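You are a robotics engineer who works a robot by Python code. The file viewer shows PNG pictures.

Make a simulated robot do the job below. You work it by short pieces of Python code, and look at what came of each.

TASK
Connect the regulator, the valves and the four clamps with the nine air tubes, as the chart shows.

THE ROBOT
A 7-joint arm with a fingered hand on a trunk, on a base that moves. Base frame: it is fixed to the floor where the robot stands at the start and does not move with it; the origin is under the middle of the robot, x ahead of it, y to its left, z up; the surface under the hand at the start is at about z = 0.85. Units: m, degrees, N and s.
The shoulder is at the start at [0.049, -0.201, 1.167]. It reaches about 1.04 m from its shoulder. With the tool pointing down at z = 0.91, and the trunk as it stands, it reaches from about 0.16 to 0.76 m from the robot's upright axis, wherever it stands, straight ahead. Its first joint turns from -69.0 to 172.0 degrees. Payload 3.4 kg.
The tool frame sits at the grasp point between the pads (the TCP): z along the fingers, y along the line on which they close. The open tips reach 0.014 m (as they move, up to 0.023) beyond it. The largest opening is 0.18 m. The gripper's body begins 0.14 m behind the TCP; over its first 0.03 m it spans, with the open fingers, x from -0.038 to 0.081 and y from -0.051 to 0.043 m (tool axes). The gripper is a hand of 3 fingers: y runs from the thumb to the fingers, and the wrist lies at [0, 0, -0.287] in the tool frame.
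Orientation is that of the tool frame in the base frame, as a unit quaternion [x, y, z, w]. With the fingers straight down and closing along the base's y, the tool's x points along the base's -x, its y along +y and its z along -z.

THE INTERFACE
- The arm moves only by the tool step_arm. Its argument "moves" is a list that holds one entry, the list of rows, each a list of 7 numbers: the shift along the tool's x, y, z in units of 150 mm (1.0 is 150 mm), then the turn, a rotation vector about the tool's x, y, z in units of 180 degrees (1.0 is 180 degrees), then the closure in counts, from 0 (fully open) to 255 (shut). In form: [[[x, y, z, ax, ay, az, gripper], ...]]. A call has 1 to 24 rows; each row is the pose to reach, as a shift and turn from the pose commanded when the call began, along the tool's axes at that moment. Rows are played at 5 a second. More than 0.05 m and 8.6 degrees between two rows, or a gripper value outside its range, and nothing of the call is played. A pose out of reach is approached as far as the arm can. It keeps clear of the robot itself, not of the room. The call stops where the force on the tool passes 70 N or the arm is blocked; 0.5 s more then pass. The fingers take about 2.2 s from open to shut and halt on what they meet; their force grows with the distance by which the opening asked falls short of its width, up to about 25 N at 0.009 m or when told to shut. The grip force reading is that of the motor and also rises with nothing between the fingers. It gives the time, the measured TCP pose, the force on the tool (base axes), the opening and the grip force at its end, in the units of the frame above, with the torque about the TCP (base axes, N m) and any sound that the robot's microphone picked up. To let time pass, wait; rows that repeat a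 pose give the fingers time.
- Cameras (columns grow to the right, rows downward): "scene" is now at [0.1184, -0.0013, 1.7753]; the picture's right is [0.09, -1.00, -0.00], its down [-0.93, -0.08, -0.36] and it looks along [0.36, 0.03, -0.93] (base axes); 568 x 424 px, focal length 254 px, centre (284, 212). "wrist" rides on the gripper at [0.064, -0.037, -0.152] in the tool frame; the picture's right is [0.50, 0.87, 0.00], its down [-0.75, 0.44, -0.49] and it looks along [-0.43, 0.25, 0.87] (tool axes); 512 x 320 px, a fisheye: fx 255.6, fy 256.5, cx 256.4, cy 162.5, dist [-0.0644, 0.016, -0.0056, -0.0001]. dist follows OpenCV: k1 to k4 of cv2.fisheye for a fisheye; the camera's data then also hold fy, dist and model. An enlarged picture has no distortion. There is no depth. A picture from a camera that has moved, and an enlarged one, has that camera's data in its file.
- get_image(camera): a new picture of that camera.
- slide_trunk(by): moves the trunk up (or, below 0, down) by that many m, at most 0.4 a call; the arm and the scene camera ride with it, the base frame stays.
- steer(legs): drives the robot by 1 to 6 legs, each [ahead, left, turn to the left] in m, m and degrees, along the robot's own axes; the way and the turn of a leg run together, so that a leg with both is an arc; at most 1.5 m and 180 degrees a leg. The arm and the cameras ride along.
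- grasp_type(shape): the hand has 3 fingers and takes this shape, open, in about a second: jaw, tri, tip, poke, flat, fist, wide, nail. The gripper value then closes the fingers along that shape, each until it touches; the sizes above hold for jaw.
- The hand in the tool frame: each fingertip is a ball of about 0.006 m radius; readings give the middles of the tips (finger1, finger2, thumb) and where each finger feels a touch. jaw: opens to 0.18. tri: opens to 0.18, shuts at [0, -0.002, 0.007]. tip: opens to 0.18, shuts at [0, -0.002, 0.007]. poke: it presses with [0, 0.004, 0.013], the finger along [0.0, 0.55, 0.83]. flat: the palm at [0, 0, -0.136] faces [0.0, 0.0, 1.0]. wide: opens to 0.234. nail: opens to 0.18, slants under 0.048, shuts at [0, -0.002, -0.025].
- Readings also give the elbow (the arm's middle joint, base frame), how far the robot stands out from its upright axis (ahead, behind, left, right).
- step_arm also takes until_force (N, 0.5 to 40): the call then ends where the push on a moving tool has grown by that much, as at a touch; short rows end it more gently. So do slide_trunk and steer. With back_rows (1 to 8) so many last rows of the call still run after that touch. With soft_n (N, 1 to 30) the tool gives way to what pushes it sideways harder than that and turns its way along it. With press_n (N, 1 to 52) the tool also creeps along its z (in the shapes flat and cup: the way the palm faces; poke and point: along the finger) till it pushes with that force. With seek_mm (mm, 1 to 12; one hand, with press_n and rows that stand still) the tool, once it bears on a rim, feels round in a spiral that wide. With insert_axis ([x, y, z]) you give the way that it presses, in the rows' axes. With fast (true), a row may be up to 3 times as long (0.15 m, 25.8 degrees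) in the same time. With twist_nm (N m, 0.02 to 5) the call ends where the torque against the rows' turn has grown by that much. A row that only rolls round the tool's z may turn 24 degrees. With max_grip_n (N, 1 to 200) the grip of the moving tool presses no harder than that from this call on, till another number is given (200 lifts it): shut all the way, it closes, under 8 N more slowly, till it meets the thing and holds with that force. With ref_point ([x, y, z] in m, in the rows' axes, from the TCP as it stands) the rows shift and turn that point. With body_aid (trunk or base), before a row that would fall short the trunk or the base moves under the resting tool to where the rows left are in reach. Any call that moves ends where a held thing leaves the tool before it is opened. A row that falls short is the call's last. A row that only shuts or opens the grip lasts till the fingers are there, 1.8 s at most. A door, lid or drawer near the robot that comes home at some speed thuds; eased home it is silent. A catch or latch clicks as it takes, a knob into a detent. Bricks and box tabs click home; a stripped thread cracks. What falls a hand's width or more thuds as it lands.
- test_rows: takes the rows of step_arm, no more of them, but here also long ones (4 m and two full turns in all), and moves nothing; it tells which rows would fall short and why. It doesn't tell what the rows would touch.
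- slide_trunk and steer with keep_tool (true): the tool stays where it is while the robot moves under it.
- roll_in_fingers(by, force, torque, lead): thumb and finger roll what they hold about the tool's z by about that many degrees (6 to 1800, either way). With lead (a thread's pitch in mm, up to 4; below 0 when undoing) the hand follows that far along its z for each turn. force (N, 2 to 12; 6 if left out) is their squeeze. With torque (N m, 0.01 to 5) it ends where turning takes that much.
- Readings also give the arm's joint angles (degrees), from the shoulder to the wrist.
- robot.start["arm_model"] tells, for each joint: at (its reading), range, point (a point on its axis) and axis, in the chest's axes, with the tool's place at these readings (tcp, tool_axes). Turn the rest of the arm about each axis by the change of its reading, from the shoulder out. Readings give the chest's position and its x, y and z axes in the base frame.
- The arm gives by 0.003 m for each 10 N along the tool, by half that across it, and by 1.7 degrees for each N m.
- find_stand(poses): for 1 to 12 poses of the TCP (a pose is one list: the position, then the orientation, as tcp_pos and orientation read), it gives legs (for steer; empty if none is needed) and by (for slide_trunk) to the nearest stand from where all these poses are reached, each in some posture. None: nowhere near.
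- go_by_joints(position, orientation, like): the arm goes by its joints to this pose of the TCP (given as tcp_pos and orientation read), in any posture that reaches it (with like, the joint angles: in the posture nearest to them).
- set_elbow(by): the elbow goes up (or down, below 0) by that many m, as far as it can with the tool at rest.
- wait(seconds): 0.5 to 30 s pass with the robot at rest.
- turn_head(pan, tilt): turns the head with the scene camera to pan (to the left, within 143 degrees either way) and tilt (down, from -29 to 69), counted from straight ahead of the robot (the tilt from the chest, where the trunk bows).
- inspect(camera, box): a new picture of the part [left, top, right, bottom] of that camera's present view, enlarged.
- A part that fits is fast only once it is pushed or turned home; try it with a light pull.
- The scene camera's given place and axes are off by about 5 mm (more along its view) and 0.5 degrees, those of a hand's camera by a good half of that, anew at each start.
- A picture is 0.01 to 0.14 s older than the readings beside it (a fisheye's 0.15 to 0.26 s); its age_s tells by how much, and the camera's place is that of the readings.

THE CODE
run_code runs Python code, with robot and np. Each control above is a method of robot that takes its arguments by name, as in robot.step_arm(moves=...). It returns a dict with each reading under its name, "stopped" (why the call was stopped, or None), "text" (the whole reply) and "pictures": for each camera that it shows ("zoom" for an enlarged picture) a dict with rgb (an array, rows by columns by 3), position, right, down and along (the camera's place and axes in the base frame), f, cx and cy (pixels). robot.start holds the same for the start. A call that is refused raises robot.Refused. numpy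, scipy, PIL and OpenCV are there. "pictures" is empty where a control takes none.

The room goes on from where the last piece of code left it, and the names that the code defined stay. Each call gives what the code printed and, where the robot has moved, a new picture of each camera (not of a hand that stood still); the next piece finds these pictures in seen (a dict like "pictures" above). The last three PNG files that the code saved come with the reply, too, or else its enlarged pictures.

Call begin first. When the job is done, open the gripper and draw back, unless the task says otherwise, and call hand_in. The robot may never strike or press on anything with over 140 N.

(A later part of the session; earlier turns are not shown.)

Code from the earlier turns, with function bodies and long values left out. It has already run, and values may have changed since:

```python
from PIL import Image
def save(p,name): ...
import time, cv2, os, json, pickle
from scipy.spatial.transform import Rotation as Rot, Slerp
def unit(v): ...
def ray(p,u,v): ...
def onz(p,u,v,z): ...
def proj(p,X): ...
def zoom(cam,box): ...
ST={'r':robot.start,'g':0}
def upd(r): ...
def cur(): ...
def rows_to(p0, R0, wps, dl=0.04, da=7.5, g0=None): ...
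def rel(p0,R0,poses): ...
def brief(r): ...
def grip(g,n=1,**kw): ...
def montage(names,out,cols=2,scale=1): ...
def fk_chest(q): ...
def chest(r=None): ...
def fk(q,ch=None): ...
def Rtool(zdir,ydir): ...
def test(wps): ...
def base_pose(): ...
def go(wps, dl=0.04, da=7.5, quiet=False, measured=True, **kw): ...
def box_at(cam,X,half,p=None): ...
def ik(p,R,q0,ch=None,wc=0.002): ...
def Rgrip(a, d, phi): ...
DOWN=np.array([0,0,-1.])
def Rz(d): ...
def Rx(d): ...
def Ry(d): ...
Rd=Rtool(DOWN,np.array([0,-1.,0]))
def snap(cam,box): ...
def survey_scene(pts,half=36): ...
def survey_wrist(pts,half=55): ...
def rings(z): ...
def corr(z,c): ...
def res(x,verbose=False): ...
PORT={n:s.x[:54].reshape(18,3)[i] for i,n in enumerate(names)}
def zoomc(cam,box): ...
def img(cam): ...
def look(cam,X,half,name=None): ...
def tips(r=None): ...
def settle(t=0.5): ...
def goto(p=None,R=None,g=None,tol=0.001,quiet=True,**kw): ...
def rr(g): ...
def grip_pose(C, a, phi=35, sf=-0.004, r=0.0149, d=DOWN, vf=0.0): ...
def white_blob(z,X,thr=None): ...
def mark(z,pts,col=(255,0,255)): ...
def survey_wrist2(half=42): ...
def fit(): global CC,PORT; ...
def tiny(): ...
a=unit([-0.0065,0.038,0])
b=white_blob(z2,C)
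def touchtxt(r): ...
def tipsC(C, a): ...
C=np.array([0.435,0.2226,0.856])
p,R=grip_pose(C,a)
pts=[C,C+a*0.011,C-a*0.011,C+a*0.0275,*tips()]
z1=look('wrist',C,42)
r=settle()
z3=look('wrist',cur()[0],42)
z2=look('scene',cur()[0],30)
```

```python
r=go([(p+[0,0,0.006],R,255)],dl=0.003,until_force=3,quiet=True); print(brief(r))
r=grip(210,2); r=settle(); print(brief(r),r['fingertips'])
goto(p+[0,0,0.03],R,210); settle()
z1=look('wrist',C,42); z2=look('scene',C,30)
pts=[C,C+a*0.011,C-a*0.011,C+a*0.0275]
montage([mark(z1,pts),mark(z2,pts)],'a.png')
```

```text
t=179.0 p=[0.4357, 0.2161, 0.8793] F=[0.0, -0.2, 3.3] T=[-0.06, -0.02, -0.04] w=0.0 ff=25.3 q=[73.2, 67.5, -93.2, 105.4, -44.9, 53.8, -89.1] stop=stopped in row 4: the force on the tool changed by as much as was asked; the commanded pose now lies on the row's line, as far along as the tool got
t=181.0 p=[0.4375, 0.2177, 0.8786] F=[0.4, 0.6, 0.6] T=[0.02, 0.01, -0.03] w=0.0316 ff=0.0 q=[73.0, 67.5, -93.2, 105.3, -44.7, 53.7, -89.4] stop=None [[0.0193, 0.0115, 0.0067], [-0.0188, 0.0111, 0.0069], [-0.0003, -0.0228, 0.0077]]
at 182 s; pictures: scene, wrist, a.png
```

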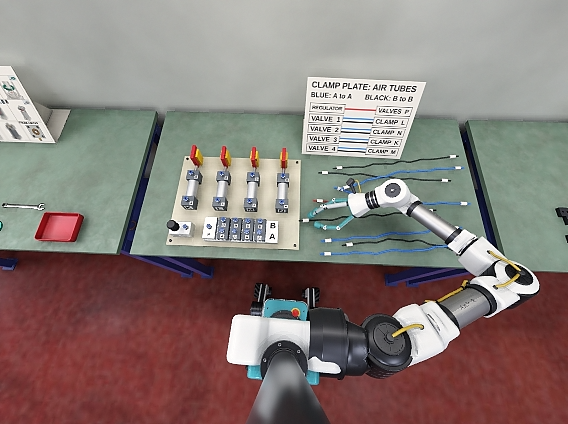

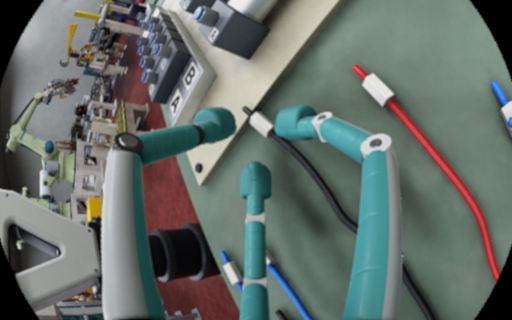

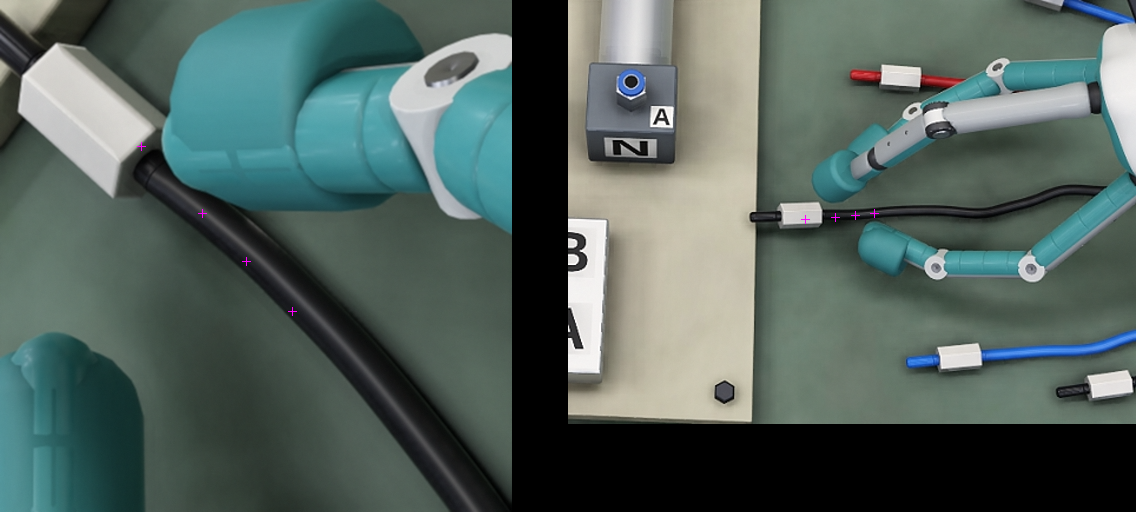

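```python
def tri(obs):
    A=np.zeros((3,3));b=np.zeros(3)
    for z,u,v in obs:
        o,d=ray(z,u,v);M=np.eye(3)-np.outer(d,d);A+=M;b+=M@o
    X=np.linalg.solve(A,b)
    e=[np.linalg.norm(np.cross(X-ray(z,u,v)[0],ray(z,u,v)[1]))*1000 for z,u,v in obs]
    return X,np.round(e,1)
print(tri([(z1,147,166),(z2,254,215)]))
C=np.array([0.434,0.253,0.86])
z1=look('wrist',C+[0,0.005,0],42); z2=look('scene',C,20)
montage([z1['rgb'],z2['rgb']],'a.png')
```

```text
(array([0.4322, 0.2417, 0.8616]), array([0.6, 0.6]))
at 182 s; pictures: a.png
```

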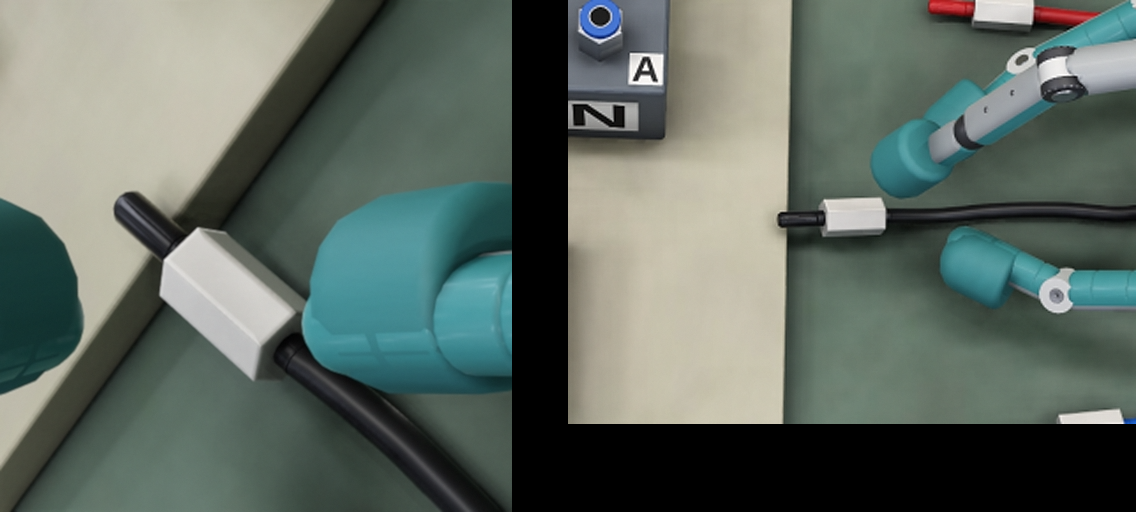

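```python
from scipy.optimize import minimize
from scipy import ndimage as ndi
HR,HL,TL,TR=0.00693,0.022,0.016,0.003
def frame(a):
    a=unit(a); ref=np.array([0,0,1.]) if abs(a[2])<0.8 else np.array([1.,0,0]); l=unit(np.cross(ref,a)); return a,l,np.cross(a,l)
def projN(z,X):
    d=np.asarray(X)-z['position']; w=d@z['along']; return np.c_[z['cx']+z['f']*(d@z['right'])/w,z['cy']+z['f']*(d@z['down'])/w]
def model_pts(C,a,roll,lu=None):
    a,l,u=frame(a)
    if lu is not None: l=unit(lu-a*(a@lu));u=np.cross(a,l)
    t=np.radians(np.arange(6)*60+roll); h=HR*(np.outer(np.cos(t),l)+np.outer(np.sin(t),u))
    hexp=np.r_[C+a*HL/2+h,C-a*HL/2+h]
    t=np.radians(np.arange(12)*30); c=np.outer(np.cos(t),l)+np.outer(np.sin(t),u)
    tip=np.r_[C+a*HL/2+TR*c,C+a*(HL/2+TL-0.001)+TR*c,C+a*(HL/2+TL)+0.0021*c]
    stub=np.r_[C-a*HL/2+TR*c,C-a*(HL/2+0.008)+TR*c]
    return hexp,tip,stub
def hull(P): return cv2.convexHull(P.astype(np.float32))[:,0,:]
def overlay(z,C,a,roll=0,lu=None,im=None):
    im=np.ascontiguousarray(z['rgb'].copy()) if im is None else im
    for P,col in zip(model_pts(C,a,roll,lu)[:2],[(255,0,255),(255,255,0)]):
        H=hull(projN(z,P)); cv2.polylines(im,[np.round((H-0.5)*16).astype(np.int32)],True,col,1,cv2.LINE_AA,4)
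    return im
def classes(z,col):
    im=cv2.GaussianBlur(z['rgb'],(0,0),0.8).astype(float);R_,G,B=im[...,0],im[...,1],im[...,2];mx=im.max(2);mn=im.min(2)
    teal=(G-R_>0.33*G)&(B-R_>0.3*B)&(abs(G-B)<0.22*mx)&(mx>35)
    white=(mn>62)&(G-R_<0.045*G+2)&(R_-B<0.075*R_+2)&(B-R_<0.07*B+2)
    if col=='black': tube=(mx<75)&(G-0.5*(R_+B)<3)
    elif col=='blue': tube=(B-R_>45)&(B-G>0.2*B)
    else: tube=(R_-G>40)&(R_-B>40)
    return teal,white&~tube,tube
def fit_end(views,C,a,col,roll=0,table=False,prior=None,verbose=True,starts=None):
    a0,l0,u0=frame(a);C=np.array(C,float);data=[]
    for z in views:
        teal,white,tube=classes(z,col); sc=z['f']/np.linalg.norm(C-z['position'])/1000
        care=~ndi.binary_dilation(teal,iterations=2)
        W=np.where(white,1.,np.where(tube,0.,-1.))*care; T=np.where(tube,1.,np.where(white,0.,-1.))*care
        data.append((z,W,T,sc))
    def unpack(x):
        if table: return C+a0*x[0]*1e-3+l0*x[1]*1e-3,unit(a0+l0*x[2]*0.05),roll
        return C+(a0*x[0]+l0*x[1]+u0*x[2])*1e-3,unit(a0+(l0*x[3]+u0*x[4])*0.05),roll+x[5]*10
    def rast(P,z,shape):
        H=hull(projN(z,P));m=np.zeros(shape,np.uint8); cv2.fillConvexPoly(m,np.round((H-0.5)*16).astype(np.int32),255,cv2.LINE_AA,4); return m
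    def cost(x,DD):
        Cc,aa,ro=unpack(x);h,t,s_=model_pts(Cc,aa,ro,l0);tot=0
        for z,W,T,sc in DD:
            mh=rast(h,z,W.shape);mt=cv2.subtract(rast(t,z,W.shape),mh)
            tot-=(float((W*mh).sum())+1.5*float((T*mt).sum()))/255/sc**2
        if prior is not None: tot+=prior(Cc,aa)
        return tot
    n=3 if table else 6; x=np.zeros(n)
    for sig,step in ((2.0,3.0),(0.5,1.0),(0.0,0.4)):
        DD=[(z,(cv2.GaussianBlur(W,(0,0),sig*sc) if sig else W).astype(np.float32),(cv2.GaussianBlur(T,(0,0),sig*sc*0.7) if sig else T).astype(np.float32),sc) for z,W,T,sc in data]
        # with blur, keep only lateral freedom near start through a weak prior
        f=(lambda x:cost(x,DD))
        s=minimize(f,x,method='Nelder-Mead',options=dict(initial_simplex=np.r_[[x],x+np.eye(n)*step],xatol=0.05,fatol=0.05,maxfev=250 if table else 500)); x=s.x
    Cc,aa,ro=unpack(x)
    if verbose: print('fit',Cc,aa,'roll',round(ro,1),'score',round(-s.fun/len(views),1))
    return Cc,aa,ro,l0
T_,e=tri([(z1,124,202),(z2,211,220)]);B_,e2=tri([(z1,285,352),(z2,318,217)]);print(T_,e,B_,e2,np.linalg.norm(T_-B_))
t0=time.time()
C,a,ro,lu=fit_end([z1,z2],B_+unit(T_-B_)*0.011,unit(T_-B_),'black');print(time.time()-t0)
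def clsim(z,col):
    t,w,b=classes(z,col); im=np.zeros(z['rgb'].shape,np.uint8); im[t]=(0,128,128);im[w]=255;im[b]=(255,0,0);return im
montage([overlay(z1,C,a,ro,lu),overlay(z2,C,a,ro,lu),clsim(z1,'black'),clsim(z2,'black')],'a.png',scale=0.8)
```

```text
[0.4248 0.2808 0.8681] [0.2 0.2] [0.4318 0.2418 0.8617] [0.5 0.5] 0.04014386904510336
fit [0.4301 0.2537 0.8633] [-0.194   0.9669  0.1659] roll 2.2 score 347.0
1.2257699966430664
at 182 s; pictures: a.png
```

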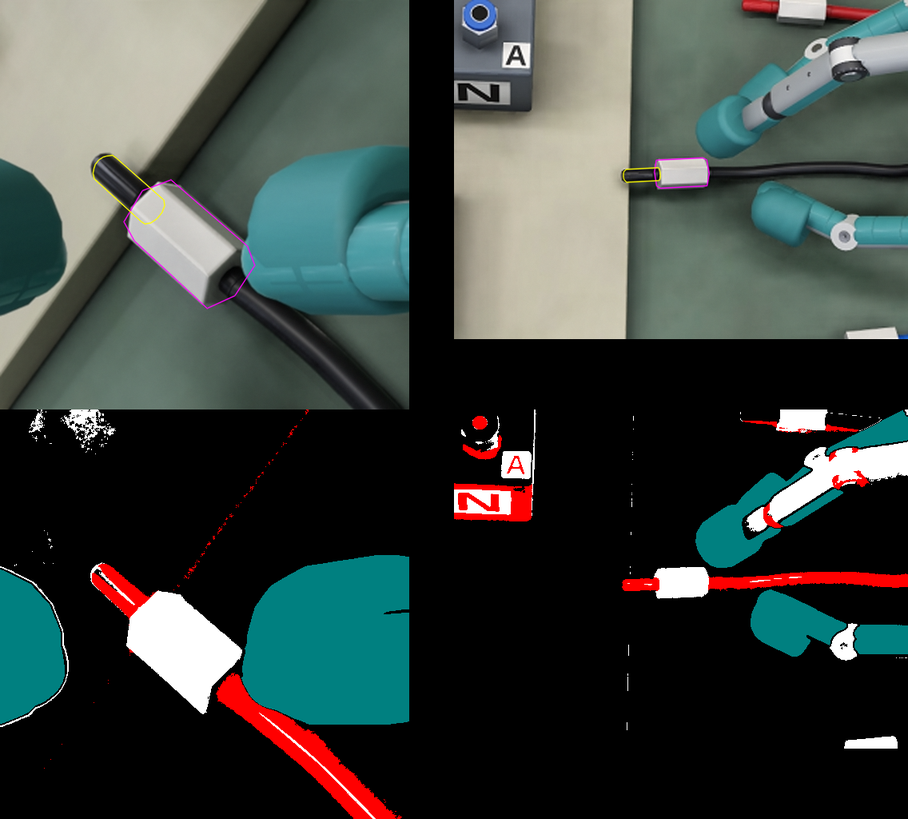

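```python
p,R=grip_pose(C,a,phi=37,sf=-0.006,r=0.0132,vf=-0.0032)
goto(p+[0,0,0.02],R,218)
goto(p+[0,0,0.004],R,218); print(tipsC(C,a))
r=go([(p,R,218)],dl=0.002,quiet=True); r=settle(); print(tipsC(C,a),brief(r),touchtxt(r))
r=grip(255,2,max_grip_n=5); r=settle(); print(tipsC(C,a),brief(r),touchtxt(r))
za=look('wrist',C,42)
r=go([(p+[0,0,0.025],R,255)],dl=0.005,quiet=True); r=settle(); print(brief(r),touchtxt(r),r['fingertips'])
zb=look('wrist',cur()[0],42)
r=grip(255,3,max_grip_n=12); r=settle(); print(brief(r),touchtxt(r),r['fingertips'])
zc=look('wrist',cur()[0],42)
montage([za['rgb'],zb['rgb'],zc['rgb']],'a.png',cols=3,scale=0.8)
```

```text
[[-8.7, -17.0, -1.6], [-8.0, 16.2, -0.7], [9.0, -0.3, 21.7]]
[[-8.3, -16.0, -4.4], [-7.9, 17.3, -4.9], [9.2, 1.1, 17.6]] t=186.8 p=[0.4306, 0.2447, 0.8686] F=[0.2, -0.5, 2.8] T=[0.03, -0.01, 0.05] w=0.0246 ff=0.1 q=[65.8, 64.1, -90.7, 102.7, -37.6, 53.0, -98.8] stop=None ['touch: [[0.0235, 0.0169, 0.007], [-0.0223, 0.0163, 0.0074], -]']
[[-4.9, -8.8, -2.5], [-5.7, 12.3, -2.5], [2.4, 1.2, 8.9]] t=188.6 p=[0.4306, 0.2449, 0.868] F=[-1.7, -1.0, 1.2] T=[0.01, 0.0, 0.01] w=0.0112 ff=5.1 q=[65.7, 64.1, -90.7, 102.7, -37.6, 52.9, -98.9] stop=None ['touch: [[0.0056, 0.0036, 0.0064], [-0.0071, 0.004, 0.0055], [-0.0004, -0.0065, 0.0089]]']
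t=190.9 p=[0.4328, 0.2453, 0.895] F=[0.0, 0.1, -0.5] T=[0.01, -0.02, 0.01] w=0.0103 ff=5.0 q=[67.5, 65.2, -89.5, 104.6, -37.8, 53.4, -95.6] stop=None ['touch: [[0.0054, 0.0037, 0.0053], [-0.0074, 0.0036, 0.0069], [-0.0003, -0.005, 0.0092]]'] [[0.0103, 0.0065, 0.0066], [-0.0107, 0.0057, 0.0075], [-0.0003, -0.0103, 0.0076]]
t=192.3 p=[0.4328, 0.2453, 0.8949] F=[-0.2, 0.4, -0.1] T=[0.04, -0.01, -0.03] w=0.01 ff=12.6 q=[67.5, 65.2, -89.5, 104.6, -37.8, 53.4, -95.6] stop=None ['touch: [[0.0061, 0.0041, 0.0066], [-0.0067, 0.0052, 0.0056], [-0.0003, -0.0049, 0.0082]]'] [[0.009, 0.0053, 0.0069], [-0.0107, 0.0057, 0.0075], [-0.0003, -0.0074, 0.0061]]
at 192 s; pictures: scene, wrist, a.png
```

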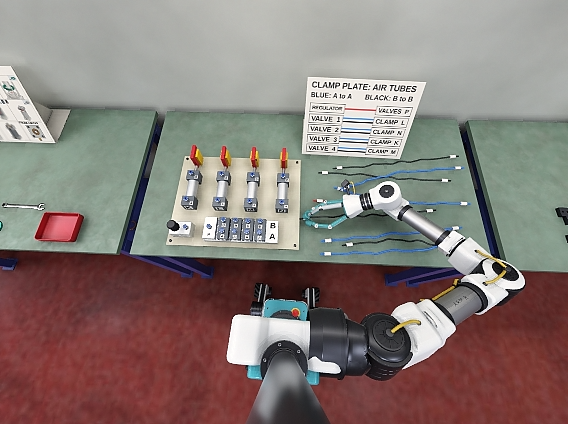

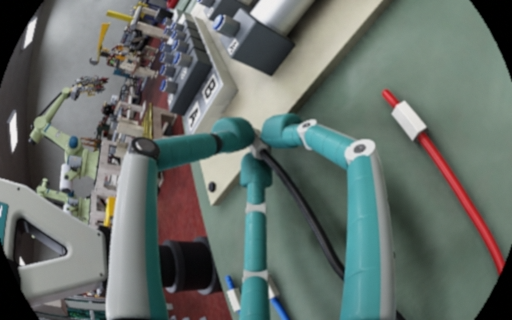

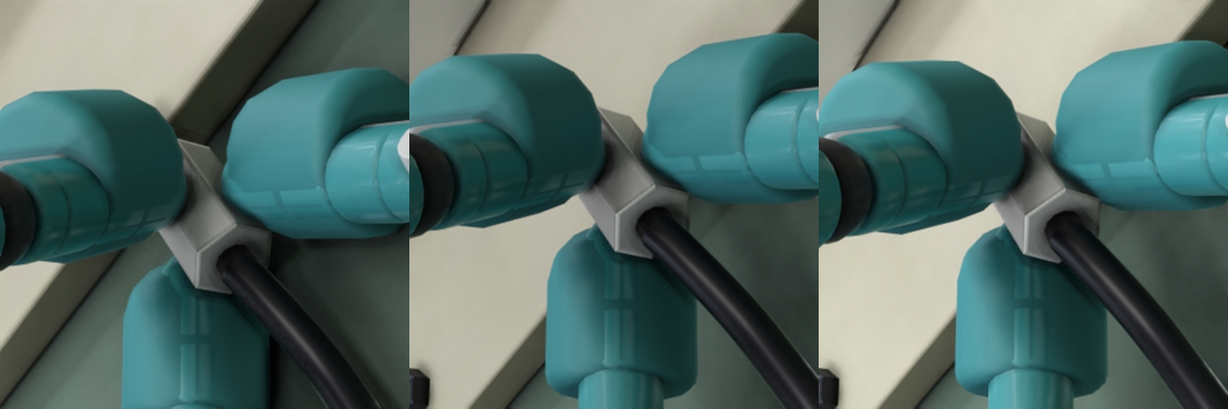

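```python
r=grip(255,3,max_grip_n=20); r=settle(); print(brief(r),touchtxt(r),r['fingertips'])
za=look('wrist',cur()[0],42); zb=look('scene',cur()[0],24)
r=go([([.43,.22,1.0],R,255)],dl=0.02,quiet=True); r=settle(); print(brief(r),touchtxt(r),r['fingertips'])
zc=look('wrist',cur()[0],42); zd=look('scene',cur()[0],24)
montage([za['rgb'],zb['rgb'],zc['rgb'],zd['rgb']],'a.png',cols=2,scale=0.8)
look('scene',[.43,.05,.9],70,'b.png');
```

```text
t=193.6 p=[0.4328, 0.2453, 0.8949] F=[-0.1, 0.3, -0.7] T=[0.05, -0.02, 0.0] w=0.0107 ff=19.7 q=[67.5, 65.2, -89.5, 104.6, -37.8, 53.4, -95.6] stop=None ['touch: [[0.0064, 0.0051, 0.0059], [-0.0072, 0.0054, 0.0057], [0.0004, -0.0038, 0.0072]]'] [[0.0085, 0.0054, 0.0077], [-0.0084, 0.0055, 0.0058], [-0.0004, -0.007, 0.0045]]
t=195.9 p=[0.4307, 0.2205, 0.9971] F=[0.2, -0.7, 0.4] T=[0.01, -0.02, -0.01] w=0.0109 ff=20.5 q=[77.2, 70.0, -86.2, 108.3, -36.1, 61.3, -85.6] stop=None ['touch: [[0.0056, 0.0051, 0.0069], [-0.0072, 0.0046, 0.0073], [-0.0005, -0.0042, 0.0057]]'] [[0.0085, 0.0054, 0.0077], [-0.0088, 0.0066, 0.0054], [-0.0004, -0.007, 0.0045]]
at 196 s; pictures: scene, wrist, a.png, b.png
```

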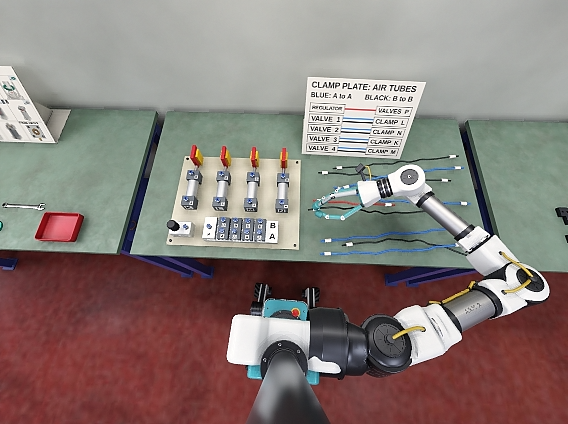

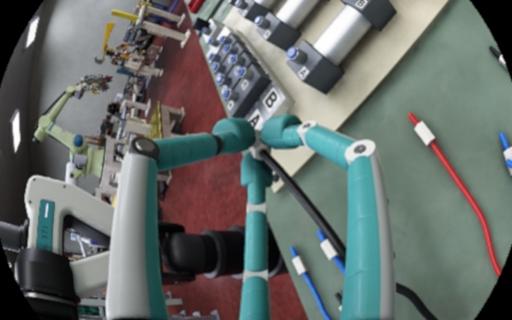

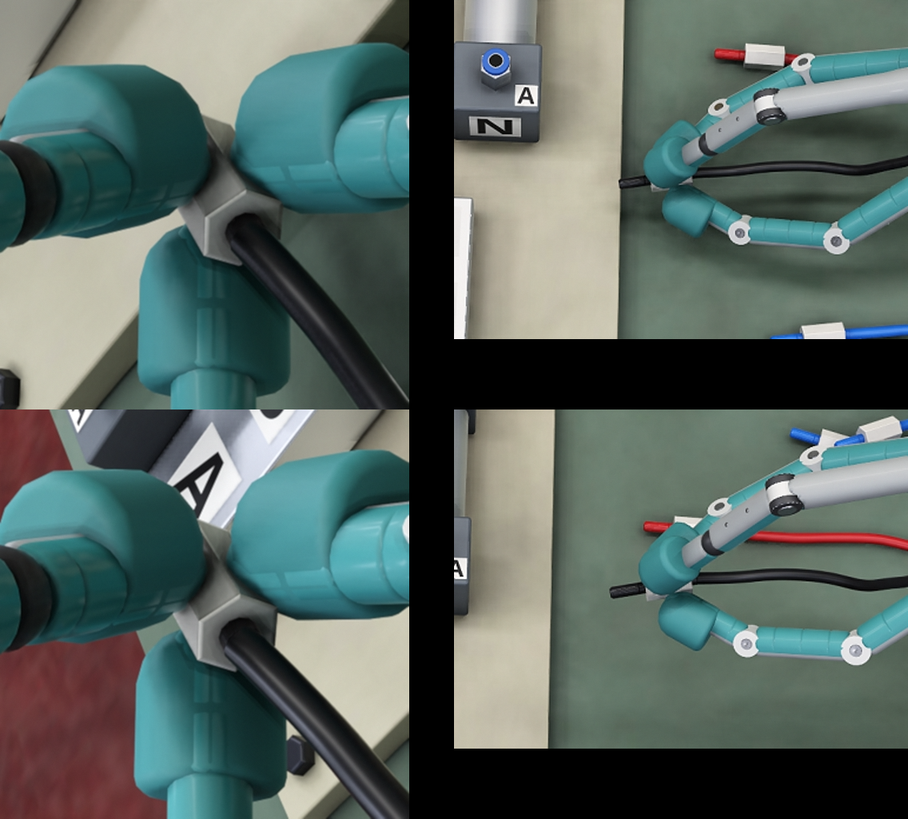

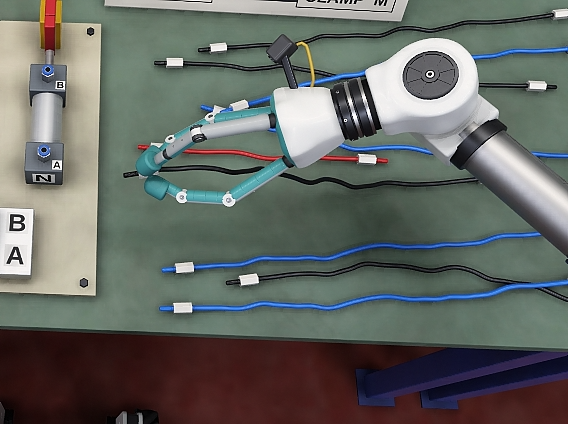

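```python
def totool(z):
    p,R=z['tcp'];o=dict(z);o['position']=R.T@(z['position']-p)
    for k in ('right','down','along'): o[k]=R.T@z[k]
    return o
p1,R1=cur()
V=[totool(zc),totool(zd)]
ah=unit([0,-np.sin(np.radians(25)),np.cos(np.radians(25))]);Ch=np.array([0,0,0.009])
aw=R1@ah
for ang in (-60,50):
    Rn=Rot.from_rotvec(aw*np.radians(ang)).as_matrix()@R1
    t=test([(p1,Rn,255)]); print(t[:100])
    goto(p1+[0,0,0.02],Rn,255); settle(0.6)
    V.append(totool(look('scene',cur()[0]+aw*0.01,24)))
goto(p1+[0,0,0.02],R1,255)
Ch,ah,roh,luh=fit_end(V,Ch,ah,'black')
print('phi',np.degrees(np.arccos(ah[2])),'tip',Ch+ah*0.027)
montage([overlay(z,Ch,ah,roh,luh) for z in V],'a.png')
```

```text
every row is in reach
fingertips at the last pose, as now bent (base frame): [[0.441, 0.226, 1.001],
every row is in reach
fingertips at the last pose, as now bent (base frame): [[0.429, 0.225, 0.985],
fit [0.001  0.0002 0.0089] [-0.0123 -0.1554  0.9878] roll 19.7 score 151.4
phi 8.967506920161993 tip [ 0.0007 -0.004   0.0356]
at 208 s; pictures: scene, wrist, a.png
```

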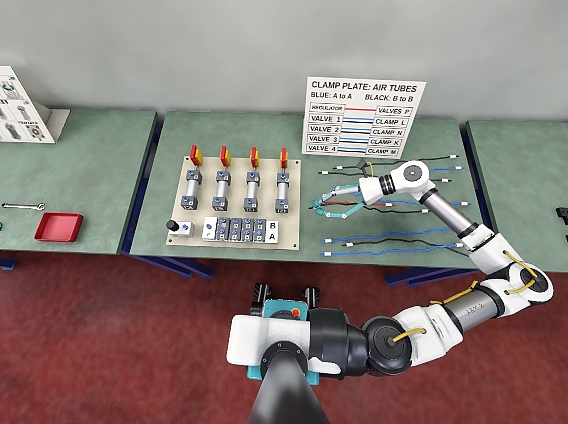

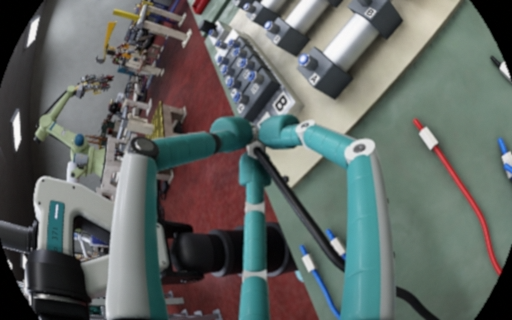

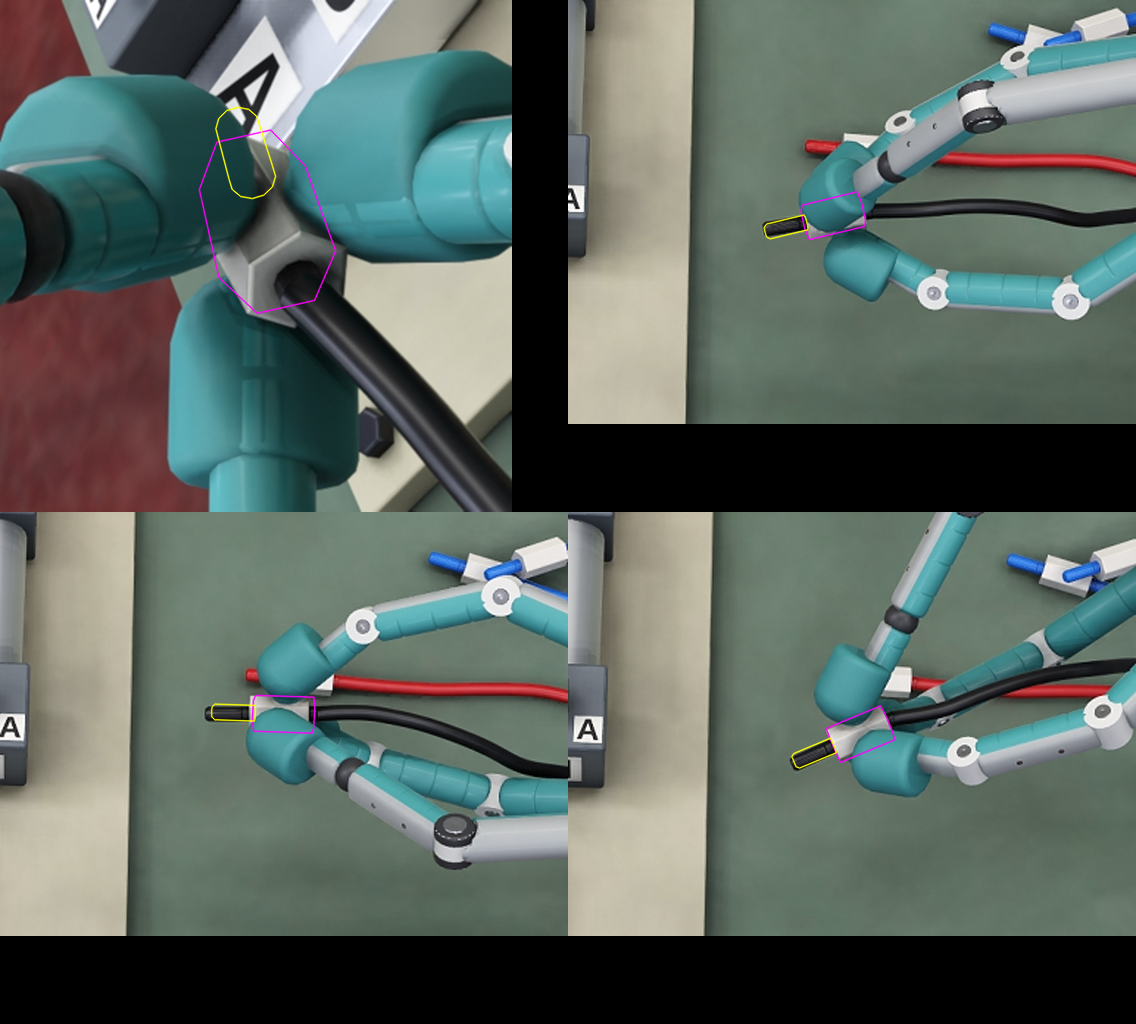

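```python
def Rins(ah,az,pair=90):
    # orientation with held axis pointing down and the gap 'pair' (angle in tool xy) facing azimuth az
    dt=np.array([np.cos(np.radians(pair)),np.sin(np.radians(pair)),0]); dt=unit(dt-ah*(ah@dt))
    dw=np.array([np.cos(np.radians(az)),np.sin(np.radians(az)),0])
    A=np.array([ah,dt,np.cross(ah,dt)]).T;B=np.array([DOWN,dw,np.cross(DOWN,dw)]).T
    return B@A.T
ah=unit([-0.012,-0.17,0.985]); tiph=np.array([0.0005,-0.004,0.0362])
Ri=Rins(ah,-85)
print(test([(np.array([.41,.27,1.04]),Ri,255)])[:200])
r=go([([.41,.27,1.04],Ri,255)],dl=0.02,da=5)
r=upd(robot.steer(legs=[[0,0.17,0]])); r=settle(1.0); print(brief(r),r['robot x, y, heading'])
pt=PORT['1B']+[0,0,0.03]-Ri@tiph
r=go([(pt+[0,0,0.03],Ri,255)],dl=0.015); goto(pt,Ri); r=settle(); print(brief(r),touchtxt(r))
za=look('wrist',PORT['1B'],50); zb=look('scene',PORT['1B']+[0,0,0.02],24)
montage([mark(za,[PORT['1B'],cur()[0]+cur()[1]@tiph]),mark(zb,[PORT['1B'],cur()[0]+cur()[1]@tiph])],'a.png')
look('scene',[.43,.38,.9],85,'b.png');
```

```text
every row is in reach
fingertips at the last pose, as now bent (base frame): [[0.419, 0.265, 1.035], [0.402, 0.263, 1.035], [0.41, 0.277, 1.033]]
t=213.2 p=[0.4105, 0.2695, 1.0407] F=[-0.3, -0.1, -0.3] T=[0.04, 0.0, -0.05] w=0.0113 ff=19.8 q=[120.8, 25.6, -98.6, 107.7, -70.2, 95.8, -15.3] stop=None
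t=216.6 p=[0.4102, 0.4418, 1.0394] F=[0.4, 0.3, -0.7] T=[-0.01, 0.01, 0.04] w=0.0112 ff=19.7 q=[120.8, 24.7, -98.5, 107.1, -70.0, 95.9, -15.1] stop=None [-0.0006, 0.4749, 0.2]
t=219.8 p=[0.3868, 0.5535, 1.0236] F=[-0.4, -1.1, -0.6] T=[-0.02, 0.03, 0.0] w=0.0118 ff=19.9 q=[118.9, 8.1, -97.6, 98.4, -68.6, 92.4, -7.4] stop=None
t=223.1 p=[0.3854, 0.5573, 0.9925] F=[1.4, 0.1, -0.1] T=[0.05, 0.0, -0.01] w=0.0118 ff=20.0 q=[116.7, 7.2, -99.2, 99.4, -70.8, 90.6, -6.0] stop=None ['touch: [[0.0047, 0.003, 0.006], [-0.0059, 0.0041, 0.006], [0.0, -0.0053, 0.0066]]']
at 223 s; pictures: scene, wrist, a.png, b.png
```

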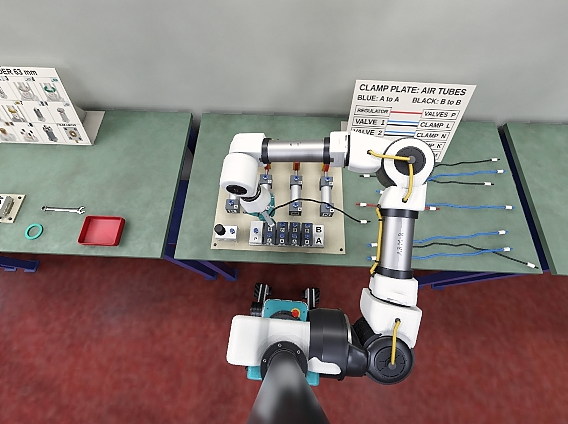

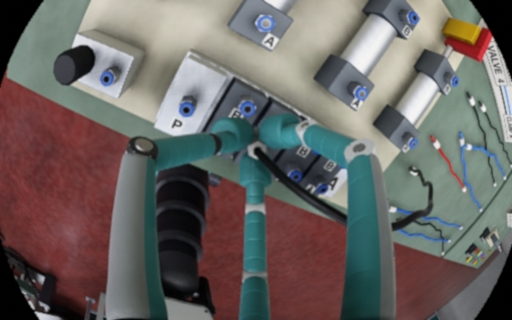

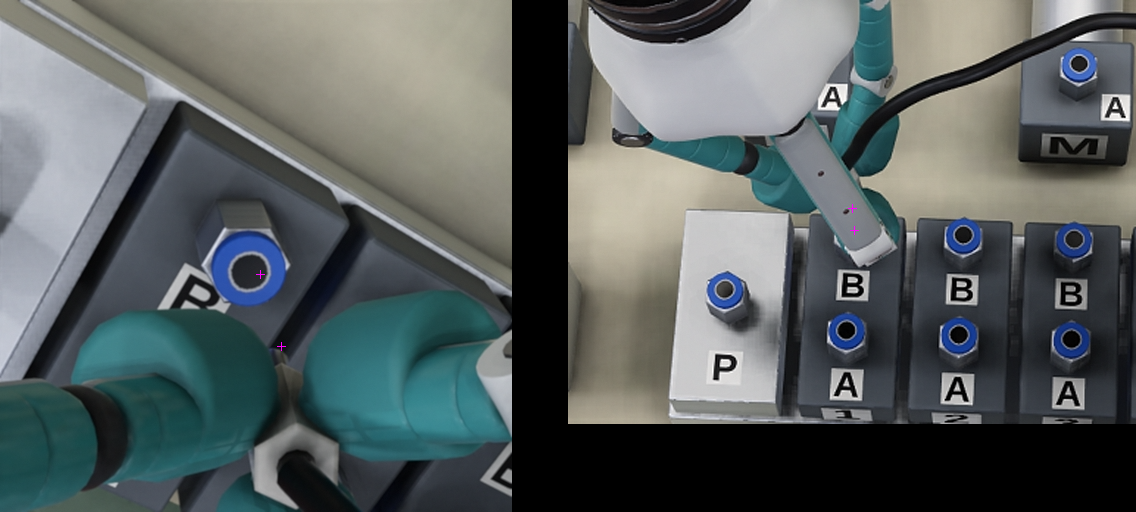

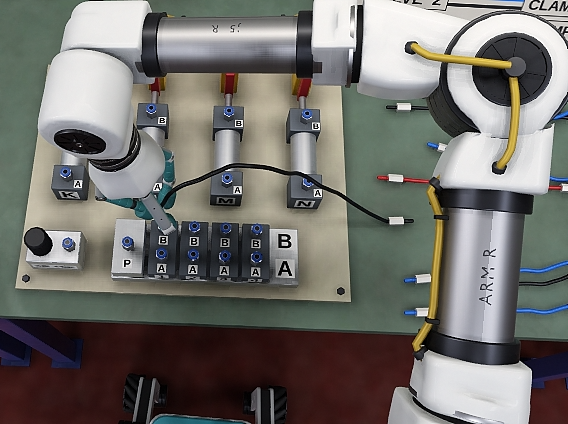

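```python
def see_port(n,z=None,half=42):
    z=z or look('wrist',PORT[n],half)
    best=None
    for u,v,a_ in rings(z):
        X=onz(z,u,v,PORT[n][2]); d=np.linalg.norm(X-PORT[n])
        if d<0.008 and (best is None or d<best[0]): best=(d,X)
    return (None if best is None else best[1]),z
X,_=see_port('1B',za); print(X,PORT['1B'])
def tipw(): 
    p,R=cur(); return p+R@tiph
goto(X+[0,0,0.018]-Ri@tiph,Ri); settle(); X2,za=see_port('1B'); print(X2,tipw())
tgt=X if X2 is None else (X+X2)/2
goto(tgt+[0,0,0.005]-Ri@tiph,Ri,tol=0.0007); print(tipw())
r=go([(tgt+[0,0,-0.016]-Ri@tiph,Ri,255)],dl=0.0015,until_force=3,quiet=True); print(brief(r),tipw()-tgt,touchtxt(r))
r=settle(); print(r['mean force'],tipw()-tgt)
zb=look('wrist',PORT['1B']+[0,0,.01],42); zc=look('scene',PORT['1B']+[0,0,0.02],24)
montage([za['rgb'],zb['rgb'],zc['rgb']],'a.png',cols=3,scale=0.8)
```

```text
[0.3868 0.5576 0.9261] [0.3875 0.5555 0.9261]
[0.388  0.5564 0.9261] [0.3848 0.5584 0.9451]
[0.3865 0.5593 0.9311]
t=229.5 p=[0.386, 0.5594, 0.9611] F=[0.2, 0.5, 0.7] T=[0.04, 0.06, -0.02] w=0.0117 ff=20.1 q=[116.2, 6.5, -101.8, 100.1, -72.0, 87.6, -5.2] stop=stopped in row 8: the force on the tool changed by as much as was asked; the commanded pose now lies on the row's line, as far along as the tool got [-0.0003  0.0003 -0.0013] ['touch: [[0.0039, 0.0031, 0.006], [-0.0074, 0.0038, 0.0058], [0.0004, -0.0048, 0.0056]]']
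[0.13, 0.06, 1.26] [-0.0005  0.0004 -0.0012]
at 230 s; pictures: scene, wrist, a.png
```

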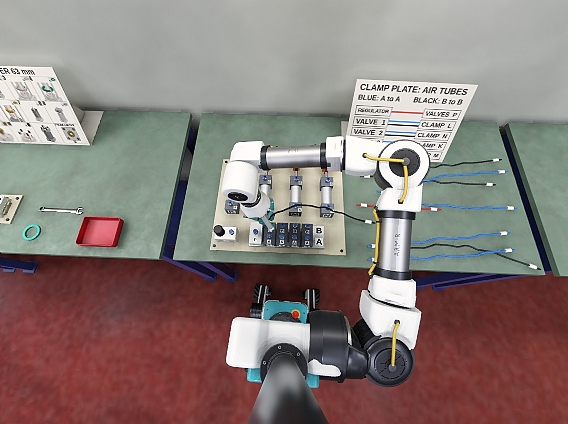

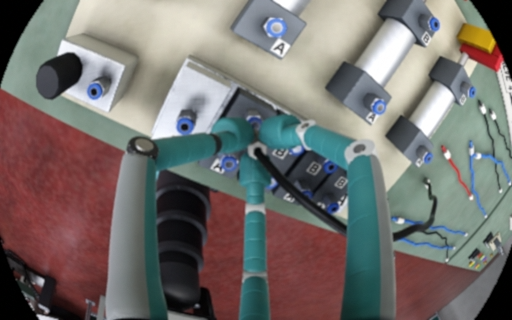

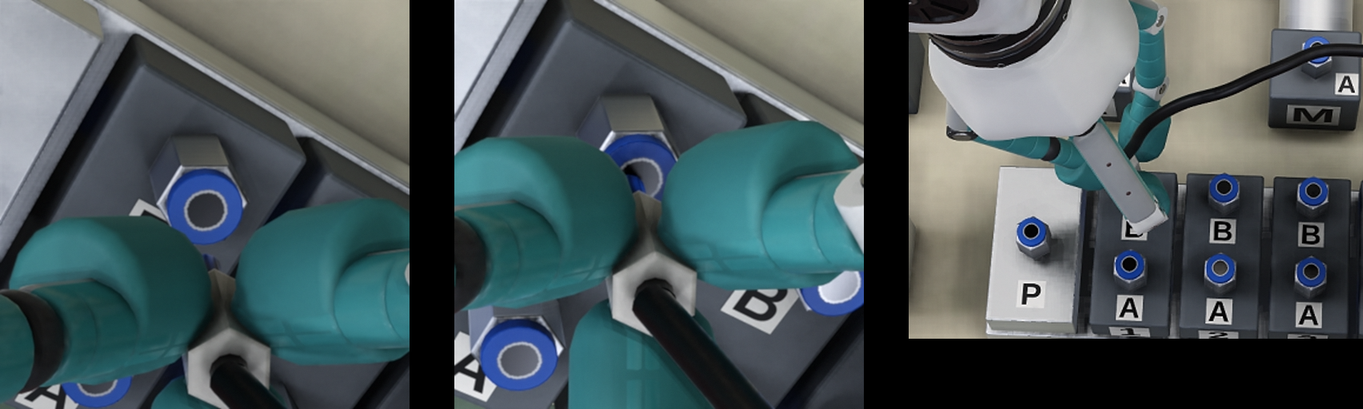

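```python
def seek(press=15,mm=4,n=3):
    p,R=cur(); ax=(R.T@DOWN).tolist()
    return upd(robot.step_arm(moves=[[[0,0,0,0,0,0,255]]*n],press_n=press,seek_mm=mm,insert_axis=ax))
r=seek(); print(r['text']); print(tipw()-tgt)
zb=look('wrist',PORT['1B']+[0,0,.01],42); zc=look('scene',PORT['1B']+[0,0,0.02],24)
montage([zb['rgb'],zc['rgb']],'a.png',cols=2,scale=0.8)
```

```text
time: 238.0
tcp_pos: [0.3866, 0.5588, 0.9452]
orientation: [0.995, 0.045, 0.023, 0.09]
force: [-1.0, -0.4, 2.8]
mean force: [0.44, 0.1, 5.02]
torque: [0.0, 0.03, -0.01]
gripper_width: 0.0119
finger_force: 19.9
shape: jaw
fingertips: [[0.0074, 0.0045, 0.0069], [-0.008, 0.0068, 0.0062], [0.0003, -0.0074, 0.0055]]
touch: [[0.0047, 0.0041, 0.0063], [-0.0058, 0.0048, 0.0059], [0.0006, -0.0053, 0.0056]]
joint angles: [115.3, 5.8, -102.6, 101.0, -74.5, 86.8, -3.9]
elbow: [0.4122, 0.2637, 1.3076]
joints allow a turn about the tool's z of: [220.0, -170.0]
the tool went since the first touch: [0.0018, -0.0014, -0.0152]
trunk travel left (down, up): [-0.285, 0.257]
robot x, y, heading: [-0.0, 0.4726, 0.2]
stands out: [0.506, 0.273, 0.253, 0.278]
chest position: [0.0283, 0.4701, 1.1787]
chest axes: [[0.996, 0.0034, -0.0888], [-0.0032, 1.0, 0.002], [0.0888, -0.0017, 0.996]]
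head pan, tilt: [5.0, 68.8]
heard: snap
stopped in row 3: it sank and bears again, or is held from two sides; the commanded pose is now the measured one
[ 0.0013 -0.0007 -0.0172]
at 238 s; pictures: scene, wrist, a.png
```

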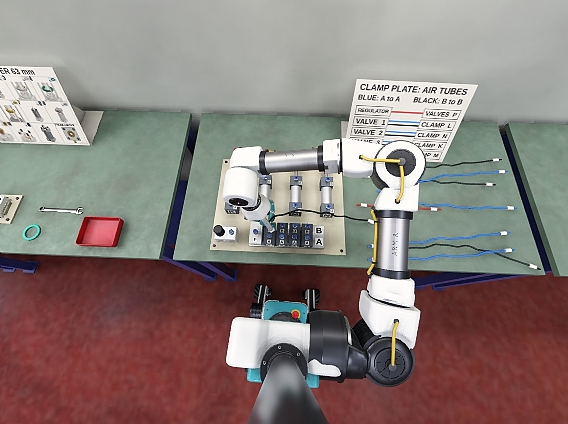

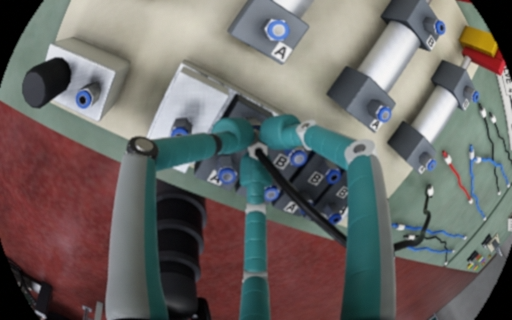

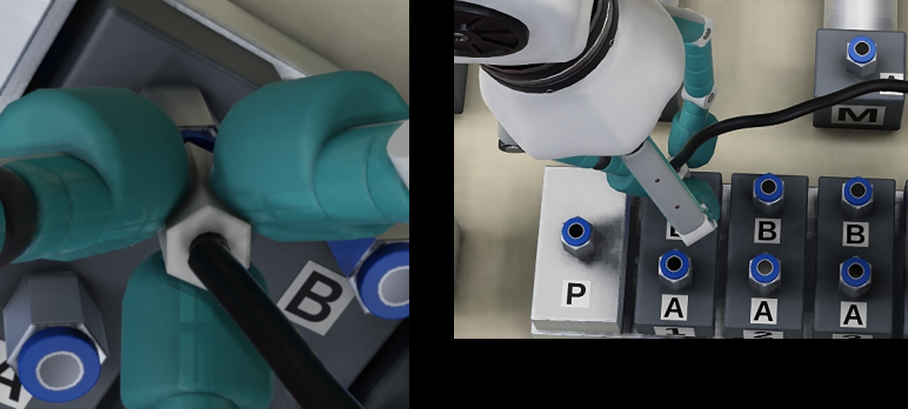

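```python
def shift(dv,n=1,g=None,**kw):
    # relative to commanded pose, base axes
    p,R=cur(); g=ST['g'] if g is None else g; dv=R.T@np.asarray(dv,float)/0.15
    ST['g']=g
    return upd(robot.step_arm(moves=[[[*map(float,dv*(i+1)/n),0,0,0,float(g)] for i in range(n)]],**kw))
r=settle(); z0=r['tcp_pos'][2]; print(r['mean force'],z0)
r=shift([0,0,0.006],6,until_force=8); print(r['stopped'],r['force'],r['tcp_pos'][2]-z0)
r=settle(); print(r['mean force'],r['tcp_pos'][2]-z0,r['fingertips'])
```

```text
[-0.2, -0.61, 2.63] 0.9452
stopped in row 6: the force on the tool changed by as much as was asked; the commanded pose now lies on the row's line, as far along as the tool got [-1.0, 0.0, -3.1] 0.0022999999999999687
[-0.58, -0.49, -2.38] 0.0021999999999999797 [[0.0074, 0.0045, 0.0069], [-0.0084, 0.0051, 0.0065], [0.0006, -0.0086, 0.0055]]
at 242 s; pictures: scene, wrist
```

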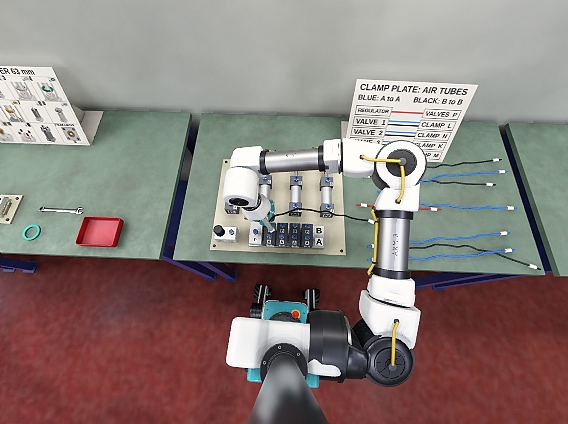

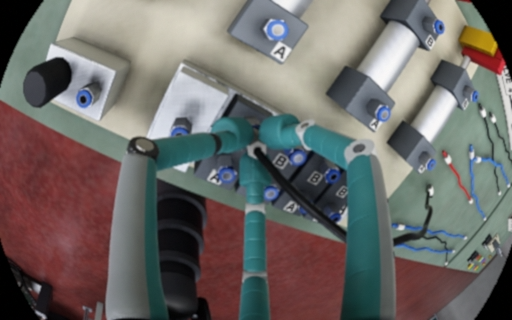

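```python
r=shift([0,0,-0.002]); r=grip(208,2)
p,R=cur()
r=go([(p+[0,0,0.02],R),(p+[0,0.06,0.04],R),(p+[0,0.09,0.13],R)],dl=0.012,until_force=6); r=settle(1.0)
za=look('scene',PORT['1B']+[0,0,0.02],18); zb=look('scene',[.43,.38,.9],75); zc=look('wrist',PORT['1B']+[0,0,.01],30)
montage([za['rgb'],zb['rgb'],zc['rgb']],'a.png',cols=3,scale=0.9)
```

```text
t=251.6 p=[0.3871, 0.6503, 1.0749] F=[0.7, -0.8, -0.1] T=[-0.01, -0.03, -0.01] w=0.0342 ff=0.0 q=[123.2, -5.8, -93.1, 81.1, -65.3, 98.7, -9.4] stop=None
at 253 s; pictures: scene, wrist, a.png
```

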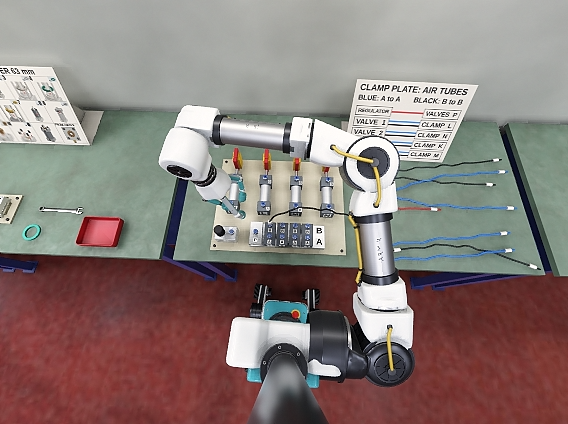

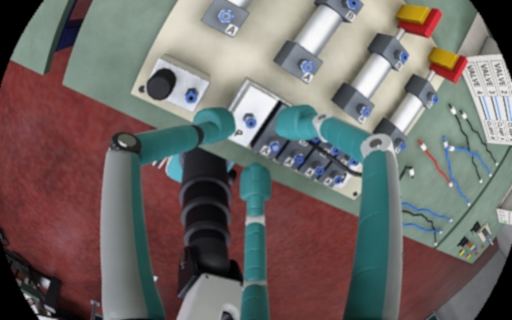

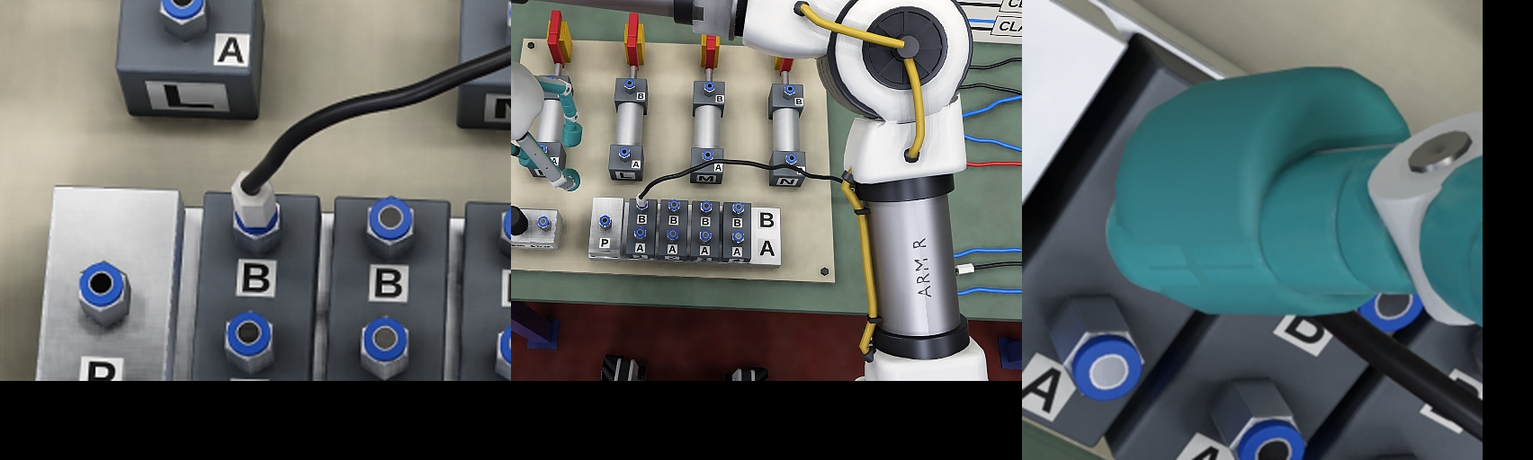

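```python
r=go([([.42,.62,1.16],Rd),([.42,.35,1.16],Rz(-70)@Rd),([.42,.22,1.05],Rz(-140)@Rd,120)],dl=0.03); r=settle(1.0)
Ce=np.array([.43,.19,.86])
za=look('wrist',Ce,45); zb=look('scene',Ce,24)
montage([za['rgb'],zb['rgb']],'a.png',cols=2)
```

```text
t=257.8 p=[0.4179, 0.2188, 1.0491] F=[0.7, 0.8, -0.2] T=[0.04, -0.01, 0.0] w=0.094 ff=0.2 q=[134.8, 63.9, -112.6, 113.8, -69.3, 95.7, 97.7] stop=None
at 259 s; pictures: scene, wrist, a.png
```

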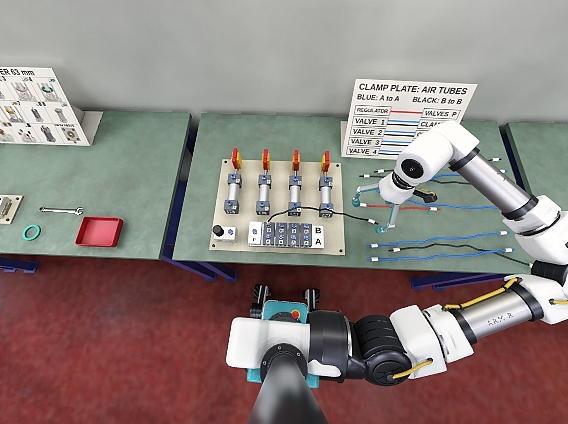

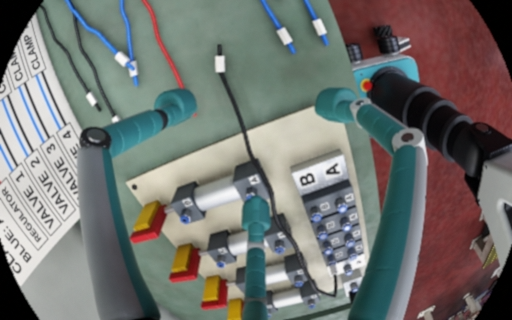

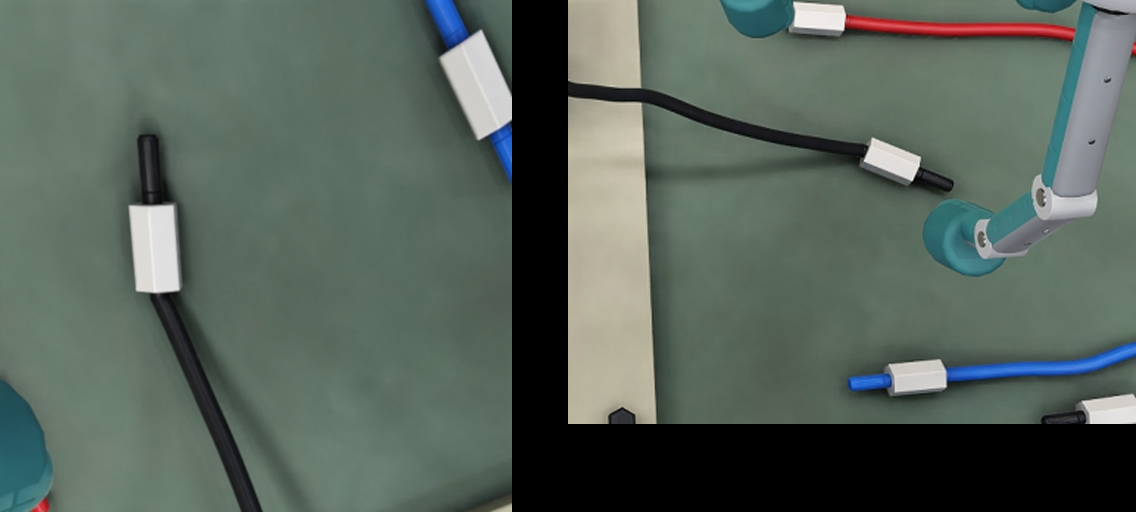

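```python
T_,e=tri([(za,148,135),(zb,952-568,186)]);B_,e2=tri([(za,158,292),(zb,866-568,152)]);print(T_,e,B_,e2,np.linalg.norm(T_-B_))
C,a,ro,lu=fit_end([za,zb],B_+unit(T_-B_)*0.011,unit(T_-B_),'black')
zs=look('scene',[.44,.37,.95],50); zw=look('wrist',[.44,.37,.95],110)
montage([overlay(za,C,a,ro,lu),overlay(zb,C,a,ro,lu),zw['rgb'],zs['rgb']],'a.png')
```

```text
[0.4447 0.1444 0.8597] [0.1 0.1] [0.4579 0.1812 0.8595] [0.5 0.5] 0.039085046895022256
fit [0.4542 0.1706 0.8587] [-0.333  -0.9422 -0.0366] roll 32.0 score 504.0
at 259 s; pictures: a.png
```

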